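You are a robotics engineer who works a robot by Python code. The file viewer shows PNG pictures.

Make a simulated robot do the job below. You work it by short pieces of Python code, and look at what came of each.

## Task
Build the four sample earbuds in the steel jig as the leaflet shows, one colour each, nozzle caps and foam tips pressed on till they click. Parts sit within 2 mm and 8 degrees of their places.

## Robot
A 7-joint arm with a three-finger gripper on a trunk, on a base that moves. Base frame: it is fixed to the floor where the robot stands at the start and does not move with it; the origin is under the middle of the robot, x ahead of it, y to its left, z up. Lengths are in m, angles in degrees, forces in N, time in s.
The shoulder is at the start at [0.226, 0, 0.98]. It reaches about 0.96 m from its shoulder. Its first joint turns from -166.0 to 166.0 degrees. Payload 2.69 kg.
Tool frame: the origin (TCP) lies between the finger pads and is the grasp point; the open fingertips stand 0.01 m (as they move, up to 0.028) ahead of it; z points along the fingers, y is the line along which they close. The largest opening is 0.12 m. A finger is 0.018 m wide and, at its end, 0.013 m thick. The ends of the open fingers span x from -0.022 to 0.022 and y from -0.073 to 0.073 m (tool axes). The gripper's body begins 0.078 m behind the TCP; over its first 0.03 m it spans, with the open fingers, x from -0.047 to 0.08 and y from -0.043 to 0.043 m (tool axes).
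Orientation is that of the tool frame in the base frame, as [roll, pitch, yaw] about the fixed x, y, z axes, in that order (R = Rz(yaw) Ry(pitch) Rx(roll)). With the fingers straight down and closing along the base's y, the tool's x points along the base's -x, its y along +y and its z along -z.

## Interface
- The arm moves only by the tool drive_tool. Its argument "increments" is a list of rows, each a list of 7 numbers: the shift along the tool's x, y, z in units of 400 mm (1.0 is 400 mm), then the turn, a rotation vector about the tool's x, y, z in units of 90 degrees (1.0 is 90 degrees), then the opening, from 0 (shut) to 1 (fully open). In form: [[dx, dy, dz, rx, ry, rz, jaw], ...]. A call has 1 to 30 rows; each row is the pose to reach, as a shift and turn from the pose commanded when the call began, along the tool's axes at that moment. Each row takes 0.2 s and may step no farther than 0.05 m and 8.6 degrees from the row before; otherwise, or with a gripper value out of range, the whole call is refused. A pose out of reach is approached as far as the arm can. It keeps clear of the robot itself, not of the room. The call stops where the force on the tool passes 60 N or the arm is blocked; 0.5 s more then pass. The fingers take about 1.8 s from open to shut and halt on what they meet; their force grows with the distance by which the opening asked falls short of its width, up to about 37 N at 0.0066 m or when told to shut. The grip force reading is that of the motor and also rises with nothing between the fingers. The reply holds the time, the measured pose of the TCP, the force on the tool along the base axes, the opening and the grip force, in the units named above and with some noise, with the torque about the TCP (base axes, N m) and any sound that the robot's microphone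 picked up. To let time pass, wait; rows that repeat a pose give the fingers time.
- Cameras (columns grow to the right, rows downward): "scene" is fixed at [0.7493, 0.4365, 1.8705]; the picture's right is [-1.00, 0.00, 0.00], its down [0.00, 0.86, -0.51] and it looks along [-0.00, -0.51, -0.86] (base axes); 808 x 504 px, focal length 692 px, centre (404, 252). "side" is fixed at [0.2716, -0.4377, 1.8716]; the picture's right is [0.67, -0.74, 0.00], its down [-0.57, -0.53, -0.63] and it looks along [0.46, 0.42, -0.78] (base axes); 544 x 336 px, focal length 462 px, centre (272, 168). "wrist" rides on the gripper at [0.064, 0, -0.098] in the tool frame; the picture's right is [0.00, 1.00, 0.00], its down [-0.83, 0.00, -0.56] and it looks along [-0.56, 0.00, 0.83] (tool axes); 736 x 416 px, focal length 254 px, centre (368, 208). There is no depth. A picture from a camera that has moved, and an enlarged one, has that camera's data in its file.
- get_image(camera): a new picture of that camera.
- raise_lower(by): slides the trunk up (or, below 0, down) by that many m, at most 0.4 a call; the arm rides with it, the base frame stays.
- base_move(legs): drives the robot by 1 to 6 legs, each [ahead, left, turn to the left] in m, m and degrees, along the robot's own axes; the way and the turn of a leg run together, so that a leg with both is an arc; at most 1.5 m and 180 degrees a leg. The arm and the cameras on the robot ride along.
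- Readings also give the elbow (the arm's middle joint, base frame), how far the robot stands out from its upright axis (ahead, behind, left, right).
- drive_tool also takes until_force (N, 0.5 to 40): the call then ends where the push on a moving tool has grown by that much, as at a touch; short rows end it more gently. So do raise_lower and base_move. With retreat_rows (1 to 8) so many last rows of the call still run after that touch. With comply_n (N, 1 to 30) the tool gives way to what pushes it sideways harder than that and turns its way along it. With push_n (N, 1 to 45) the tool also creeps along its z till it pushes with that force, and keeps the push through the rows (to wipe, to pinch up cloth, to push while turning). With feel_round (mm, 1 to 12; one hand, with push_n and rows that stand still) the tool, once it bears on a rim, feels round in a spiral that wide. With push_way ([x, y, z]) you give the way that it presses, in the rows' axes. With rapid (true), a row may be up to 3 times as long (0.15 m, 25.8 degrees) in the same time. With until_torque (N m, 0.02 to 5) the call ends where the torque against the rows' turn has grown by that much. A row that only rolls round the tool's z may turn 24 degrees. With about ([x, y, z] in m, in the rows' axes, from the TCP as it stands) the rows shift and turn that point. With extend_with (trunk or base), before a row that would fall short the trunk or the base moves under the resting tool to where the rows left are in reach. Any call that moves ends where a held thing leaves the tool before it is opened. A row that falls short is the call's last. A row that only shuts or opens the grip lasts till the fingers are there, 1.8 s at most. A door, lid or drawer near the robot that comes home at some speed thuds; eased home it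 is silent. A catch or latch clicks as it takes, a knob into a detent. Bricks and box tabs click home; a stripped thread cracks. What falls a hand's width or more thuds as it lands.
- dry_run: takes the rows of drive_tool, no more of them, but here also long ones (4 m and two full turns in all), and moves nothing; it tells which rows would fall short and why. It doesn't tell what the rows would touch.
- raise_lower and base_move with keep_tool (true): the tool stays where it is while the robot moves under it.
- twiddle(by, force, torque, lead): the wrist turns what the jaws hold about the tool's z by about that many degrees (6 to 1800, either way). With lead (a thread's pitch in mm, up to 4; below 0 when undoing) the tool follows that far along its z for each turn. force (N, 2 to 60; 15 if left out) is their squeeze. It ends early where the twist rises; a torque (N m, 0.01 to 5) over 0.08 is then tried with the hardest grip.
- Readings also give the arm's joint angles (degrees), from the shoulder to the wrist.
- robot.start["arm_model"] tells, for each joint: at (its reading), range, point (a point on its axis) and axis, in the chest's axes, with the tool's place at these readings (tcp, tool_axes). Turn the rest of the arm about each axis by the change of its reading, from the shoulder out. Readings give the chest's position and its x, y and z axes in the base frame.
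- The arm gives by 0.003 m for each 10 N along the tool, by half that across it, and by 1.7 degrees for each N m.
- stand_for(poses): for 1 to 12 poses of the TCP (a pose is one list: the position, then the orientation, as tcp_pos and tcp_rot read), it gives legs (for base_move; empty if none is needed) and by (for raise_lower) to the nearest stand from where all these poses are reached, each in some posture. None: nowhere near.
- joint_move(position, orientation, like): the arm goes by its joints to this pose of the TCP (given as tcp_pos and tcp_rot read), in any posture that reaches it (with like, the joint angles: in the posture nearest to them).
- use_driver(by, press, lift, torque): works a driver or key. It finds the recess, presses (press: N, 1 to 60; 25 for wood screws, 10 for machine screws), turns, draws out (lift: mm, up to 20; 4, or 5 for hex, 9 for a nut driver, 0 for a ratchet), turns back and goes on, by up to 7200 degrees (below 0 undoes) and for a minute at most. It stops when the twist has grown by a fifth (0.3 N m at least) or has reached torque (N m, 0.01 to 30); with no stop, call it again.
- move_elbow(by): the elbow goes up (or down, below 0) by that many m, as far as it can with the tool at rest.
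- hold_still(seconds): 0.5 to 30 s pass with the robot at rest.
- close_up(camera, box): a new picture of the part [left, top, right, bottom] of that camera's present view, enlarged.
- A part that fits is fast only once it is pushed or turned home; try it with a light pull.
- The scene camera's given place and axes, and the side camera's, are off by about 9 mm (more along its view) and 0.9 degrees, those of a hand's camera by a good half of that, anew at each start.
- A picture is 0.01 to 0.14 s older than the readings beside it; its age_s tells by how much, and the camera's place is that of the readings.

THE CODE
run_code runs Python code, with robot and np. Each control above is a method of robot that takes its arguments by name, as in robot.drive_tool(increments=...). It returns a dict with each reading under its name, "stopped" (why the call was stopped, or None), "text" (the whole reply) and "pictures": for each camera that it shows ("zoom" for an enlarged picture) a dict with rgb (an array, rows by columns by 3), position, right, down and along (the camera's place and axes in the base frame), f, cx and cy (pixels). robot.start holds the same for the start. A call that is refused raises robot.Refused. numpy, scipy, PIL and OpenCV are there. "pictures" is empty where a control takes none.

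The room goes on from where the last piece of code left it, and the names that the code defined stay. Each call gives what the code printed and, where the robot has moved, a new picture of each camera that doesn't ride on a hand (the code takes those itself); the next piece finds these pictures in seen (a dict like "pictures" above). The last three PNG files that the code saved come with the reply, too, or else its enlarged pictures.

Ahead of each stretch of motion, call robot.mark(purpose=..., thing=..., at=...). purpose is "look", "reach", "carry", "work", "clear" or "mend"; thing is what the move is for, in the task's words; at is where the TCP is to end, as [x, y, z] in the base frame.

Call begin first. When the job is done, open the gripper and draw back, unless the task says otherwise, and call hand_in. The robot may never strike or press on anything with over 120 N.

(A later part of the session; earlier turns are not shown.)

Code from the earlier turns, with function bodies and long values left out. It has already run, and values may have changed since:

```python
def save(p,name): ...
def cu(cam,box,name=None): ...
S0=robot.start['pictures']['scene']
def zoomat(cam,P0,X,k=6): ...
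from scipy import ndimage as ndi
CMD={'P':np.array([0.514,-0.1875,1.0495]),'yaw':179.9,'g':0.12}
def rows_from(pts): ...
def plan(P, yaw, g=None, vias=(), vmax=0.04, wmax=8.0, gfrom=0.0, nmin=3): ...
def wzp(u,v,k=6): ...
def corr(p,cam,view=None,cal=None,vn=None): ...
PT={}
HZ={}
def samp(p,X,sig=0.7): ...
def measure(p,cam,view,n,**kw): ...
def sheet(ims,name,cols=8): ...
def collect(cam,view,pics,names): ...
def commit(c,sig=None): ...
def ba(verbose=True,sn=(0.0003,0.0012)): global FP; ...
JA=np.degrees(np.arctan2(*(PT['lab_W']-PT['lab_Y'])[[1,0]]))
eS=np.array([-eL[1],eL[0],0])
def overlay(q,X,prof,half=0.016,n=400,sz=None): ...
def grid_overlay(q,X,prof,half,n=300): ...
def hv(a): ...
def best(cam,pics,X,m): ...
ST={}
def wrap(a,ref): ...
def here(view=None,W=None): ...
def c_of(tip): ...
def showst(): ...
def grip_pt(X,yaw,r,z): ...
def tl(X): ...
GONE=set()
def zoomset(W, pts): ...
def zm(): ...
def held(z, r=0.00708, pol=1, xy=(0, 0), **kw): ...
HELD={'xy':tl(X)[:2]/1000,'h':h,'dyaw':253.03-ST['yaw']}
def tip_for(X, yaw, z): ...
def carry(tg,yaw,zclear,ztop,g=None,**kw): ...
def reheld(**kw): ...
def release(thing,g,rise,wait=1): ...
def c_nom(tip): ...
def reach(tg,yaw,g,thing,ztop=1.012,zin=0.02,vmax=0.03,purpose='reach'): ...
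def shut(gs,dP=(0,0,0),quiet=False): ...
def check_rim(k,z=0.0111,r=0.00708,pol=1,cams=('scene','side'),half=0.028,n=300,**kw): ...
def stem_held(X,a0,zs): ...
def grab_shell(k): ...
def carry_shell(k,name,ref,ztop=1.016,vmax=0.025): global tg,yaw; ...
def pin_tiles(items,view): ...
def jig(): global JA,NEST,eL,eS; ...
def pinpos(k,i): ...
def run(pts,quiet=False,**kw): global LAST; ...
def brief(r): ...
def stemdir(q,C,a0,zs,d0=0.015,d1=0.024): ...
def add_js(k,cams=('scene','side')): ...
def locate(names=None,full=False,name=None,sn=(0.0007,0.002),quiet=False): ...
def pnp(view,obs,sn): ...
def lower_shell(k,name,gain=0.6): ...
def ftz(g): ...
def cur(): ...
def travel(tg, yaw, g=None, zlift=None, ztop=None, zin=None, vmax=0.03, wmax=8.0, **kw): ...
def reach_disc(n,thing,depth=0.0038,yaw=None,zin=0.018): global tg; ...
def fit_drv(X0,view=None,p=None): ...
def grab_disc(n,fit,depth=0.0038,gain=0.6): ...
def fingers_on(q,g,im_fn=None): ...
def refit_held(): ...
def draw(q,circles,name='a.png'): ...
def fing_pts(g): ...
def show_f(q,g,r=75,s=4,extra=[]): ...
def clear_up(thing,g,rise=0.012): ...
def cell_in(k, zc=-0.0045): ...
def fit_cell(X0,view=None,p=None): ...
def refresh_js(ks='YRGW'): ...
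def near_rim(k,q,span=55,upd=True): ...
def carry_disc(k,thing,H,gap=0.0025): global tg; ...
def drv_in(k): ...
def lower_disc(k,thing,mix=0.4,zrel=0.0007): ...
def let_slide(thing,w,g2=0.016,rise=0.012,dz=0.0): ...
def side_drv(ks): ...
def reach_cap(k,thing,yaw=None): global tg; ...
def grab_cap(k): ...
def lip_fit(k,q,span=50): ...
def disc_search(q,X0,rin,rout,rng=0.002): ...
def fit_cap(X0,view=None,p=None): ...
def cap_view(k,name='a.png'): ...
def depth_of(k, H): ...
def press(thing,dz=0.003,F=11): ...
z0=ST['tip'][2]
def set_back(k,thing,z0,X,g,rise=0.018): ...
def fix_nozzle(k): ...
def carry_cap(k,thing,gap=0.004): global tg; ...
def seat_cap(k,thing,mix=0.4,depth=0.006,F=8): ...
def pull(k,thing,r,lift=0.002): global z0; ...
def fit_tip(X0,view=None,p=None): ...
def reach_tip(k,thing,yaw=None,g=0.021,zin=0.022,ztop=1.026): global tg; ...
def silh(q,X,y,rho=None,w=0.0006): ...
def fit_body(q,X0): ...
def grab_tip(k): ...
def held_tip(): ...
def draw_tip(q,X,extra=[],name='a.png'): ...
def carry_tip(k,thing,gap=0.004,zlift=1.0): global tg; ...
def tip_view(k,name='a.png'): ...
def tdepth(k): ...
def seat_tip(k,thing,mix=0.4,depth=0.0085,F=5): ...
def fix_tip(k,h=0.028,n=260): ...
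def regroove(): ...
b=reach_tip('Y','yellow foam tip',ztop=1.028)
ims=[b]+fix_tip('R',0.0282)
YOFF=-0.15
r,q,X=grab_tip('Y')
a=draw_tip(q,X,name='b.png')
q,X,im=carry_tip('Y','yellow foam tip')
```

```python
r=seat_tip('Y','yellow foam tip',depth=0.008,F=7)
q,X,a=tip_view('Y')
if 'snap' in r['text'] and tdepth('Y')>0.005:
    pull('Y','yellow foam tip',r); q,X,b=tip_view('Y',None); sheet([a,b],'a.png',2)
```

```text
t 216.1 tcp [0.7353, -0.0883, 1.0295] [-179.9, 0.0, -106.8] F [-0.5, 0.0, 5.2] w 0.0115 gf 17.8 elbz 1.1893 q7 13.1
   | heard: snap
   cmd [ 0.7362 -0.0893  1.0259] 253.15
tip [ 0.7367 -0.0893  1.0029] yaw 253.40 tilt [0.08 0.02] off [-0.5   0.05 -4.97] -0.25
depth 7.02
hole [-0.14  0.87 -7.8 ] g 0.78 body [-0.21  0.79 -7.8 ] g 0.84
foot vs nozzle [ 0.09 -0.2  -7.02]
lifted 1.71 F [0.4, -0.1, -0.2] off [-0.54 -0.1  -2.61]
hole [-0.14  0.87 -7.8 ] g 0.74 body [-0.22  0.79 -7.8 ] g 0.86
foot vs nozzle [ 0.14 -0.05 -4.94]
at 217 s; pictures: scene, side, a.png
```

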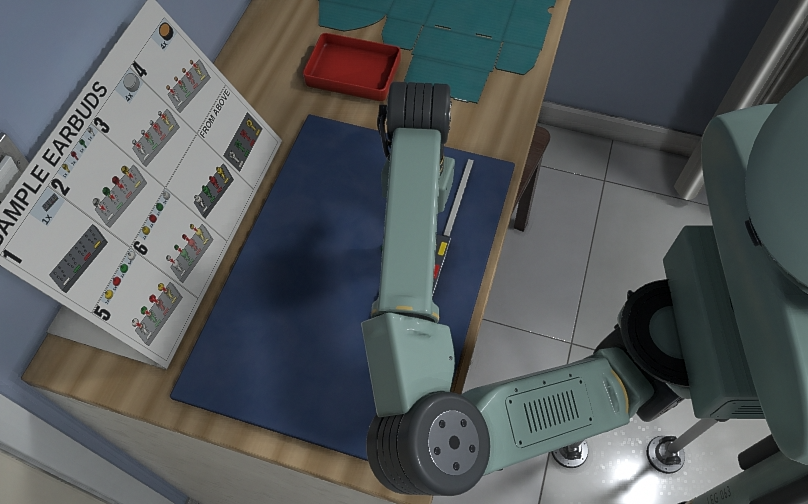

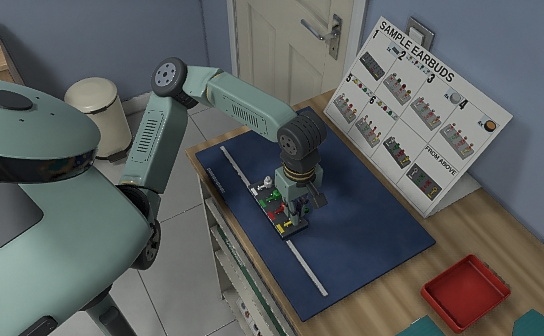

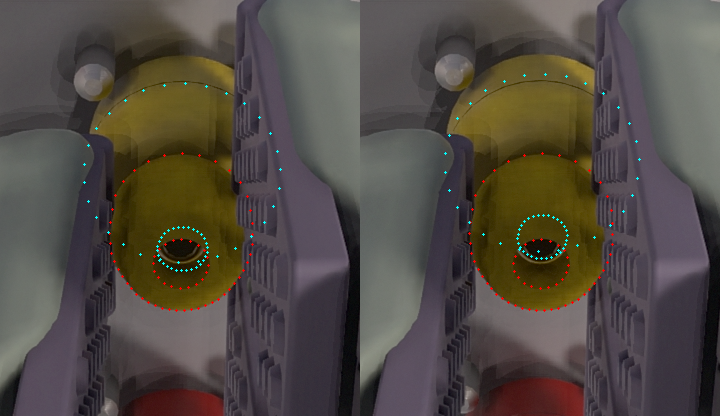

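```python
r=set_back('Y','yellow earbud',z0,X,0.019,rise=0.016); GONE.add('jc_Y')
yaw=JA+90-22; tg=grip_pt(PT['tip_G'],yaw,0.0063,zm()+0.0026); g=0.020
cor=[tg+x*hv(yaw)+y*hv(yaw-90) for x,y in [(0.0223,g/2),(0.0223,g/2+0.013),(0.0093,-g/2-0.013),(-0.0093,-g/2-0.013)]]
print('room to jig',[round(float(-0.0223-(c-NEST['Y'])@eS)*1000,1) for c in cor])
a=cur(); top=np.r_[tg[:2],1.016]
pts=plan(c_nom(top),yaw+YOFF,g,vias=[c_nom(np.r_[(a+(tg-a)*0.5)[:2],1.026]),c_nom(np.r_[(a+(tg-a)*0.95)[:2],1.022])],wmax=8.4)
pts+=[(c_nom(tg+[0,0,(top[2]-tg[2])*f]),yaw+YOFF,g) for f in (0.78,0.52,0.28,0.11,0.03,0)]
print(len(pts),robot.dry_run(increments=rows_from(pts))['text'])
robot.mark(purpose='reach',thing='green foam tip',at=list(map(float,tg+[0,0,0.028])))
r=run(pts)
ims=fix_tip('Y',0.0282)
if 'jt_Y' in PT and abs(PT['jt_Y'][2]-HZ['jt'])>0.0005: GONE.add('jt_Y')
locate(); print('err',(ST['tip']-tg)*1000,'tip over mat %.2f'%((ST['tip'][2]-zm())*1000))
sheet(ims,'a.png',2); save(wzp(368,160,3),'b.png')
```

```text
room to jig [4.8, 9.6, 4.4, 21.7]
22 every row is in reach
t 224.0 tcp [0.7823, -0.0819, 0.9961] [-180.0, 0.1, 141.1] F [0.2, 0.5, 0.2] w 0.0189 gf 0.0 elbz 1.1335 q7 128.7
   cmd [ 0.7833 -0.0834  0.9945] 141.05
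Y scene [ 0.16 -0.12 28.2 ] g 0.42 | Y side [ 0.04 -0.16 28.2 ] g 0.96 | 
v98 used jc_G jt_R tip_G res 0.6
tip [ 0.783  -0.0827  0.9693] yaw 141.34 tilt [ 0.   -0.07] off [ 0.29 -0.63 -2.79] -0.30
err [-0.5871  0.6289 -0.1117] tip over mat 2.49
at 224 s; pictures: scene, side, a.png, b.png
```

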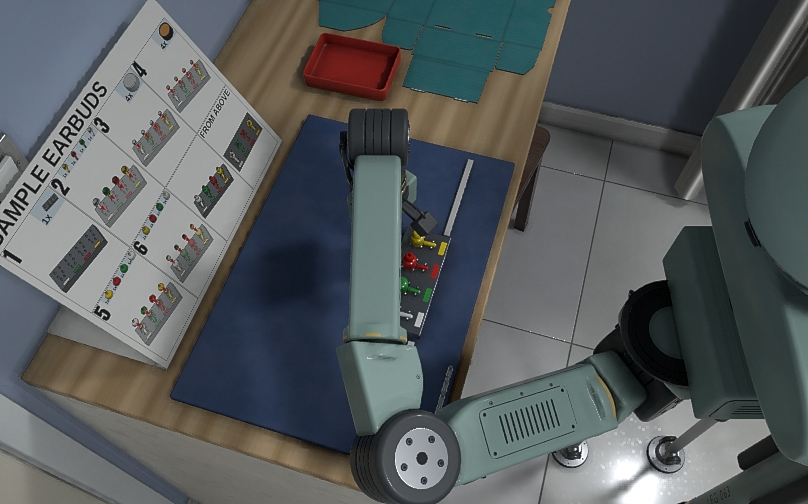

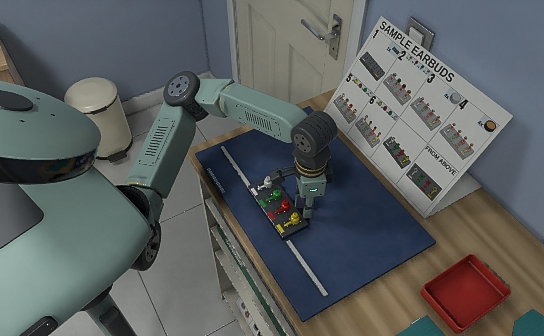

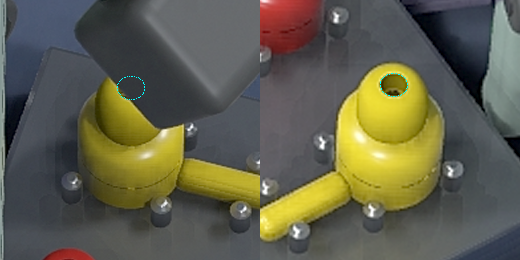

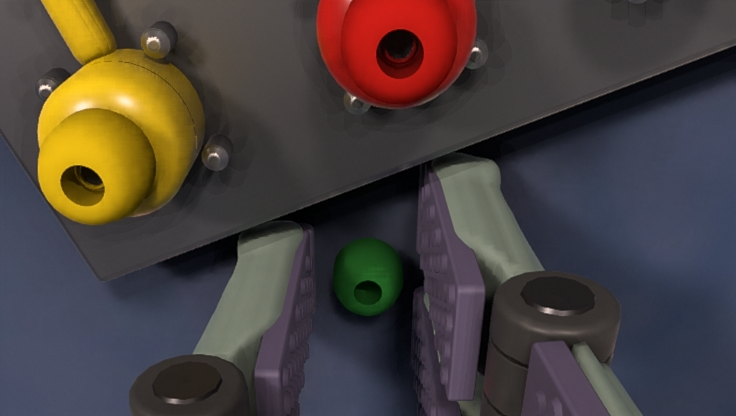

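```python
def grab_tip(k):
    n='tip_'+k; q=corr(wzp(368,178),'wrist',ST['view']); X,g=fit_body(q,PT[n]); print('seen',tl(X),g)
    t=grip_pt(X,ST['yaw'],0.0063,zm()+0.0024); d=(t-ST['tip'])*[0.6,0.6,0.5]
    r=shut([0.0155,0.0075,0.0075],dP=d)
    GONE.add(n); locate(quiet=True)
    HELD.update(h=PT[n][2]-ST['tip'][2],xy=np.array([-0.00015,0.00065]))
    return (r,)+held_tip()
r,q,X=grab_tip('G'); a=draw_tip(q,X,name='b.png')
assert 0.010<r['grip_width']<0.012 and -0.0013<HELD['xy'][0]<0.0002
regroove()
q,X,im=carry_tip('G','green foam tip',zlift=1.02)
```

```text
seen [-0.8433  0.4965 -7.6708] 0.9821428571428571
t 225.0 tcp [0.783, -0.0834, 0.9969] [-180.0, 0.1, 141.1] F [0.2, 0.7, 1.9] w 0.0107 gf 18.7 elbz 1.1378 q7 128.7
   | mean force: [-0.32, 0.28, 1.3]
   cmd [ 0.7836 -0.0837  0.9944] 141.05
v99 used jc_G jt_R res 0.2
tip [ 0.7834 -0.0827  0.9703] yaw 141.45 tilt [ 0.07 -0.05] off [ 0.2  -1.03 -3.88] -0.41
hole [-0.54  1.19 -6.62] g 0.81 body [-0.49  0.9  -6.62] g 0.84
h 0.00696958648310909
t 227.2 tcp [0.7587, -0.0132, 1.0409] [-180.0, 0.1, 141.1] F [-0.3, 0.3, -1.0] w 0.0107 gf 18.7 elbz 1.1606 q7 132.7
   cmd [ 0.7582 -0.0129  1.0398] 141.05
v100 used lab_G lab_R lab_W lab_Y jt_W jt_R res 0.4
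tip [ 0.7587 -0.0124  1.0149] yaw 141.31 tilt [-0.08 -0.07] off [-0.53 -0.5  -3.1 ] -0.27
err [0.2263 0.4951 0.197 ]
hole [-0.38  1.16 -6.97] g 0.83 body [-0.28  0.88 -6.97] g 0.86
foot vs nozzle [0.21 0.51 4.2 ]
at 227 s; pictures: scene, side, b.png, a.png
```

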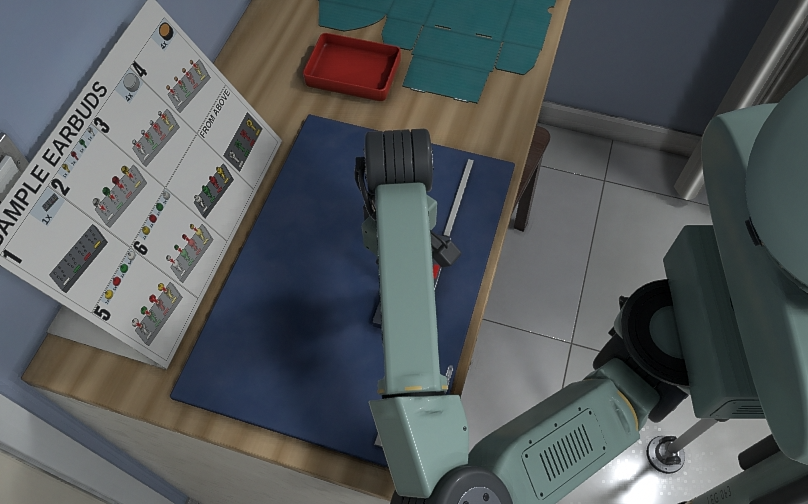

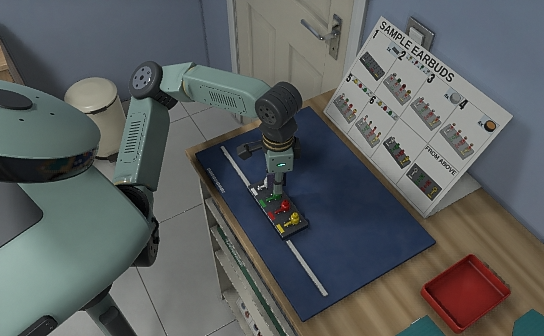

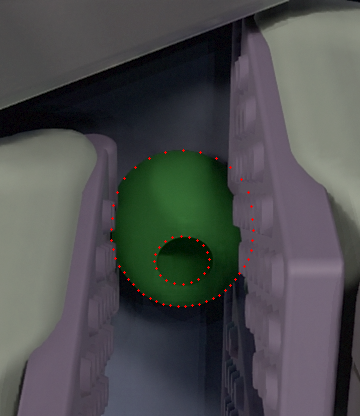

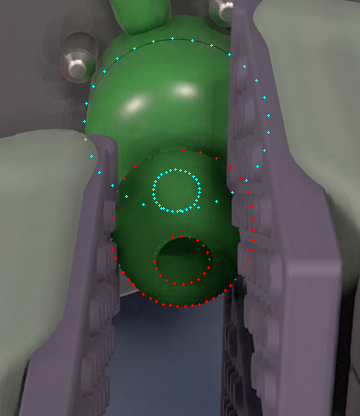

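```python
HELD['xy']=np.array([-0.00025,0.00073])
r=seat_tip('G','green foam tip',depth=0.0083,F=7)
q,X,a=tip_view('G')
if 'snap' in r['text'] and tdepth('G')>0.005:
    pull('G','green foam tip',r); q,X,b=tip_view('G',None); sheet([a,b],'a.png',2)
```

```text
t 229.0 tcp [0.7576, -0.0124, 1.0301] [-180.0, 0.2, 141.1] F [1.5, 1.1, 5.2] w 0.0107 gf 18.7 elbz 1.154 q7 132.4
   | heard: snap
   cmd [ 0.7583 -0.013   1.0273] 141.05
tip [ 0.7587 -0.0128  1.0038] yaw 141.26 tilt [-0.01 -0.14] off [-0.39 -0.26 -4.49] -0.22
depth 6.91
hole [-0.4   1.13 -6.97] g 0.94 body [-0.28  0.9  -6.97] g 0.89
foot vs nozzle [ 0.13  0.19 -6.91]
lifted 2.18 F [0.7, 0.0, -1.1] off [-0.41 -0.49 -3.08]
hole [-0.39  1.15 -6.97] g 0.97 body [-0.27  0.92 -6.97] g 0.88
foot vs nozzle [ 0.15  0.42 -4.37]
at 230 s; pictures: scene, side, a.png
```

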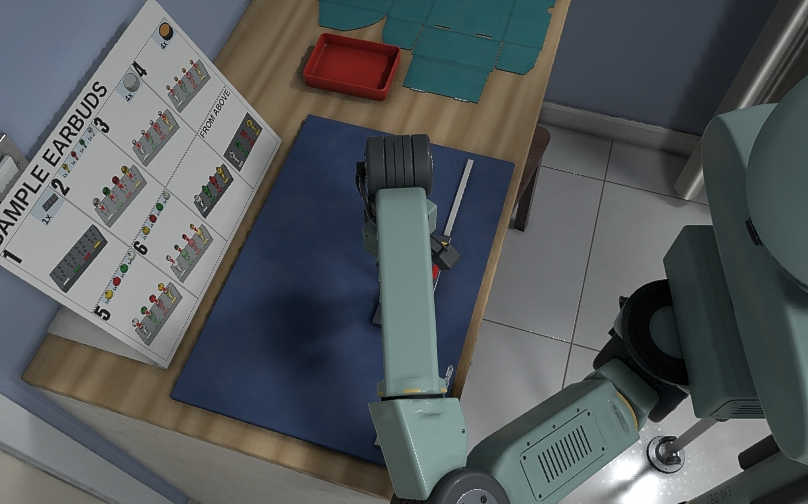

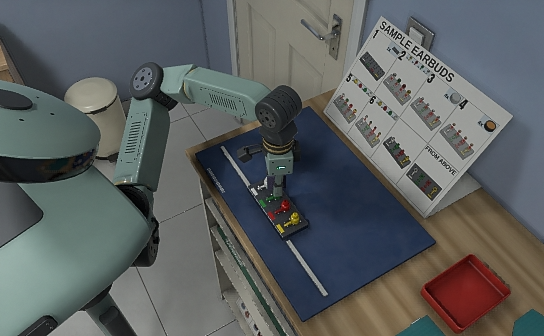

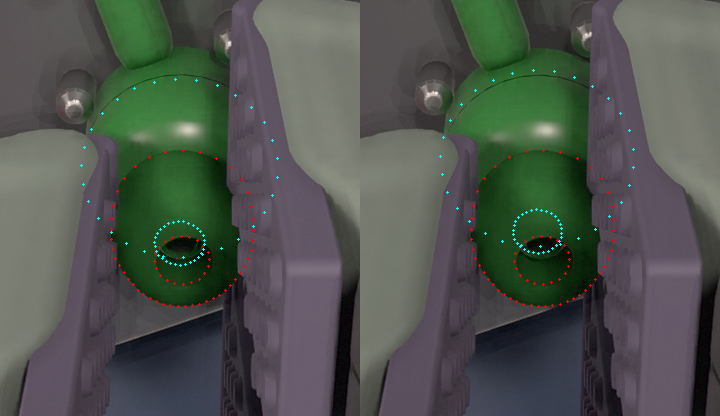

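```python
r=set_back('G','green earbud',z0,X,0.019,rise=0.018)
end=np.array([0.875,-0.02,1.07]); a=cur()
robot.mark(purpose='clear',thing='finished earbuds',at=list(map(float,end+[0,0,0.028])))
r=run(plan(c_nom(end),CMD['yaw'],0.12,vias=[c_nom(a+[0.012,0,0.022])],gfrom=0.15))
ims=[]
for k in 'YRGW': ims+=fix_tip(k,0.0282,n=250)
sheet(ims,'a.png',4)
qs=corr(cu('scene',[335,225,490,340]),'scene'); save(qs,'b.png')
def stem_any(q,k):
    C=PT['jt_'+k]; a=JA+90; zs=HZ['lab']+0.0026
    d=np.r_[np.linspace(0.014,0.019,8)]; t=np.arange(-0.006,0.006,0.00003)
    S=samp(q,np.r_[C[:2],zs]+d[:,None,None]*hv(a)+t[None,:,None]*hv(a+90)).mean(0)
    g=np.linalg.norm(ndi.gaussian_filter1d(S,3,axis=0,order=1),axis=1)
    l=t[np.argmax(g*((t<-0.002)&(t>-0.0042)))]; r=t[np.argmax(g*((t>0.002)&(t<0.0042)))]
    return round(float(np.degrees((l+r)/2/d.mean())),1),round(float(r-l)*1000,1)
for k in 'YRGW':
    if 'jt_'+k in PT: print(k,'stem off by',stem_any(corr(zoomat('scene',corr(S0,'scene'),NEST[k]),'scene'),k))
for k in 'YRGW':
    p=zoomat('scene',corr(S0,'scene'),PT['lab_'+k]); q,X,ar,_=measure(p,'scene',None,'lab_'+k); print('label moved',((X-PT['lab_'+k])*1000).round(2)[:2],end=' ')
```

```text
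t 234.1 tcp [0.8758, -0.0195, 1.0982] [-179.8, -0.1, 141.0] F [0.3, -0.2, 0.3] w 0.1201 gf 0.0 elbz 1.1752 q7 149.4
   cmd [ 0.8747 -0.02    1.0951] 141.05
Y scene [ 0.1  -0.08 28.2 ] g 1.00 | Y side [ 0.04 -0.14 28.2 ] g 0.97 | both [ 0.09 -0.12 28.13] miss 0.01
R scene [-0.07  0.19 28.2 ] g 1.00 | R side [-0.04  0.25 28.2 ] g 0.94 | both [-0.07  0.23 28.26] miss 0.00
G scene [ 0.01 -0.51 28.2 ] g 1.00 | G side [ 0.   -0.64 28.2 ] g 0.93 | both [ 0.04 -0.58 28.09] miss 0.03
W scene [-0.26  0.31 28.2 ] g 0.99 | W side [-0.25  0.27 28.2 ] g 0.88 | both [-0.25  0.29 28.17] miss 0.01
Y stem off by (2.9, 5.8)
R stem off by (1.6, 5.9)
G stem off by (1.4, 4.8)
W stem off by (-0.5, 6.7)
label moved [0.05 0.07] label moved [0.01 0.01] label moved [-0.03 -0.02] label moved [-0.07  0.01]
at 234 s; pictures: scene, side, a.png, b.png
```

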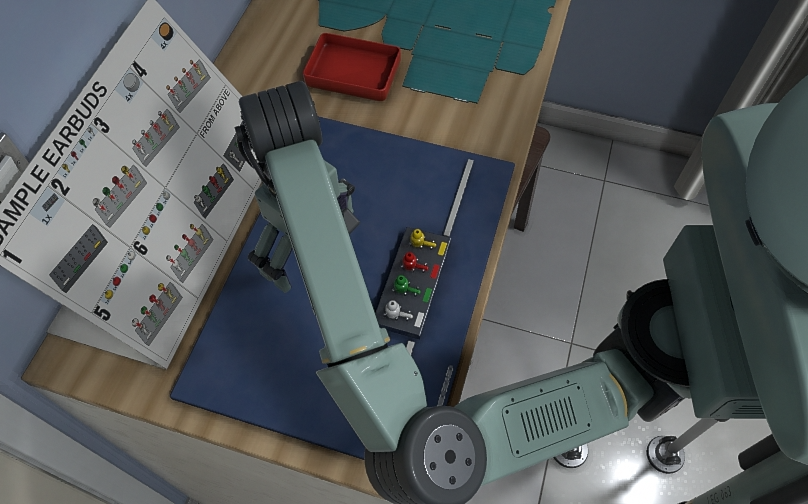

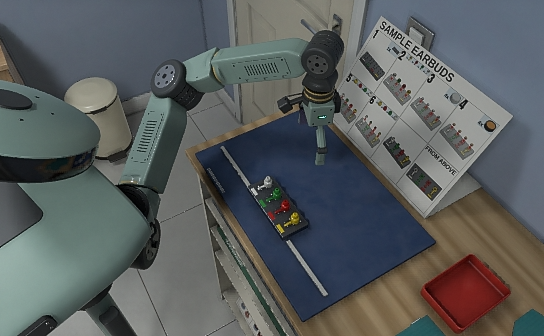

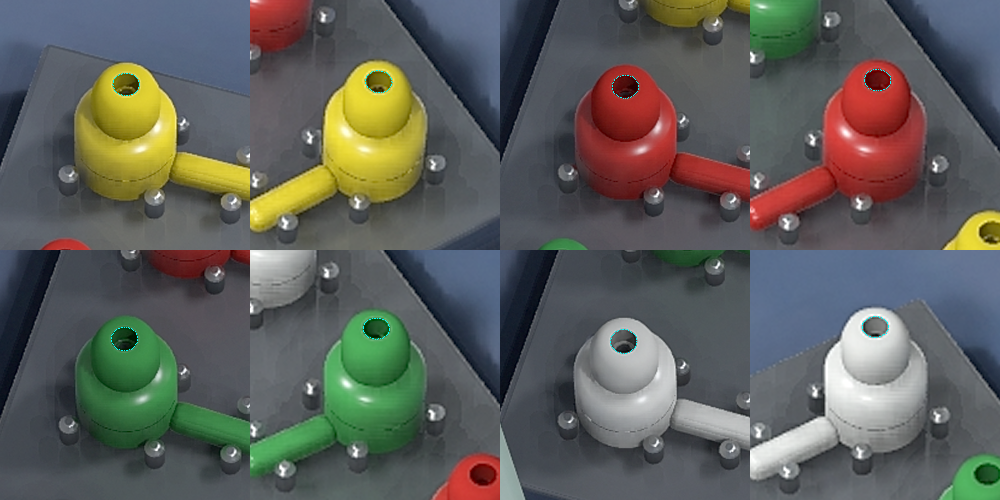

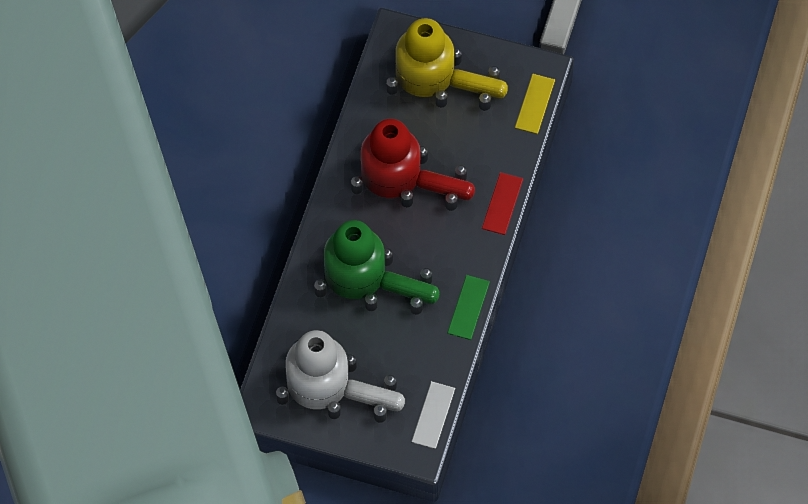

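Request:
hand_in()

```text
Handed in.
```

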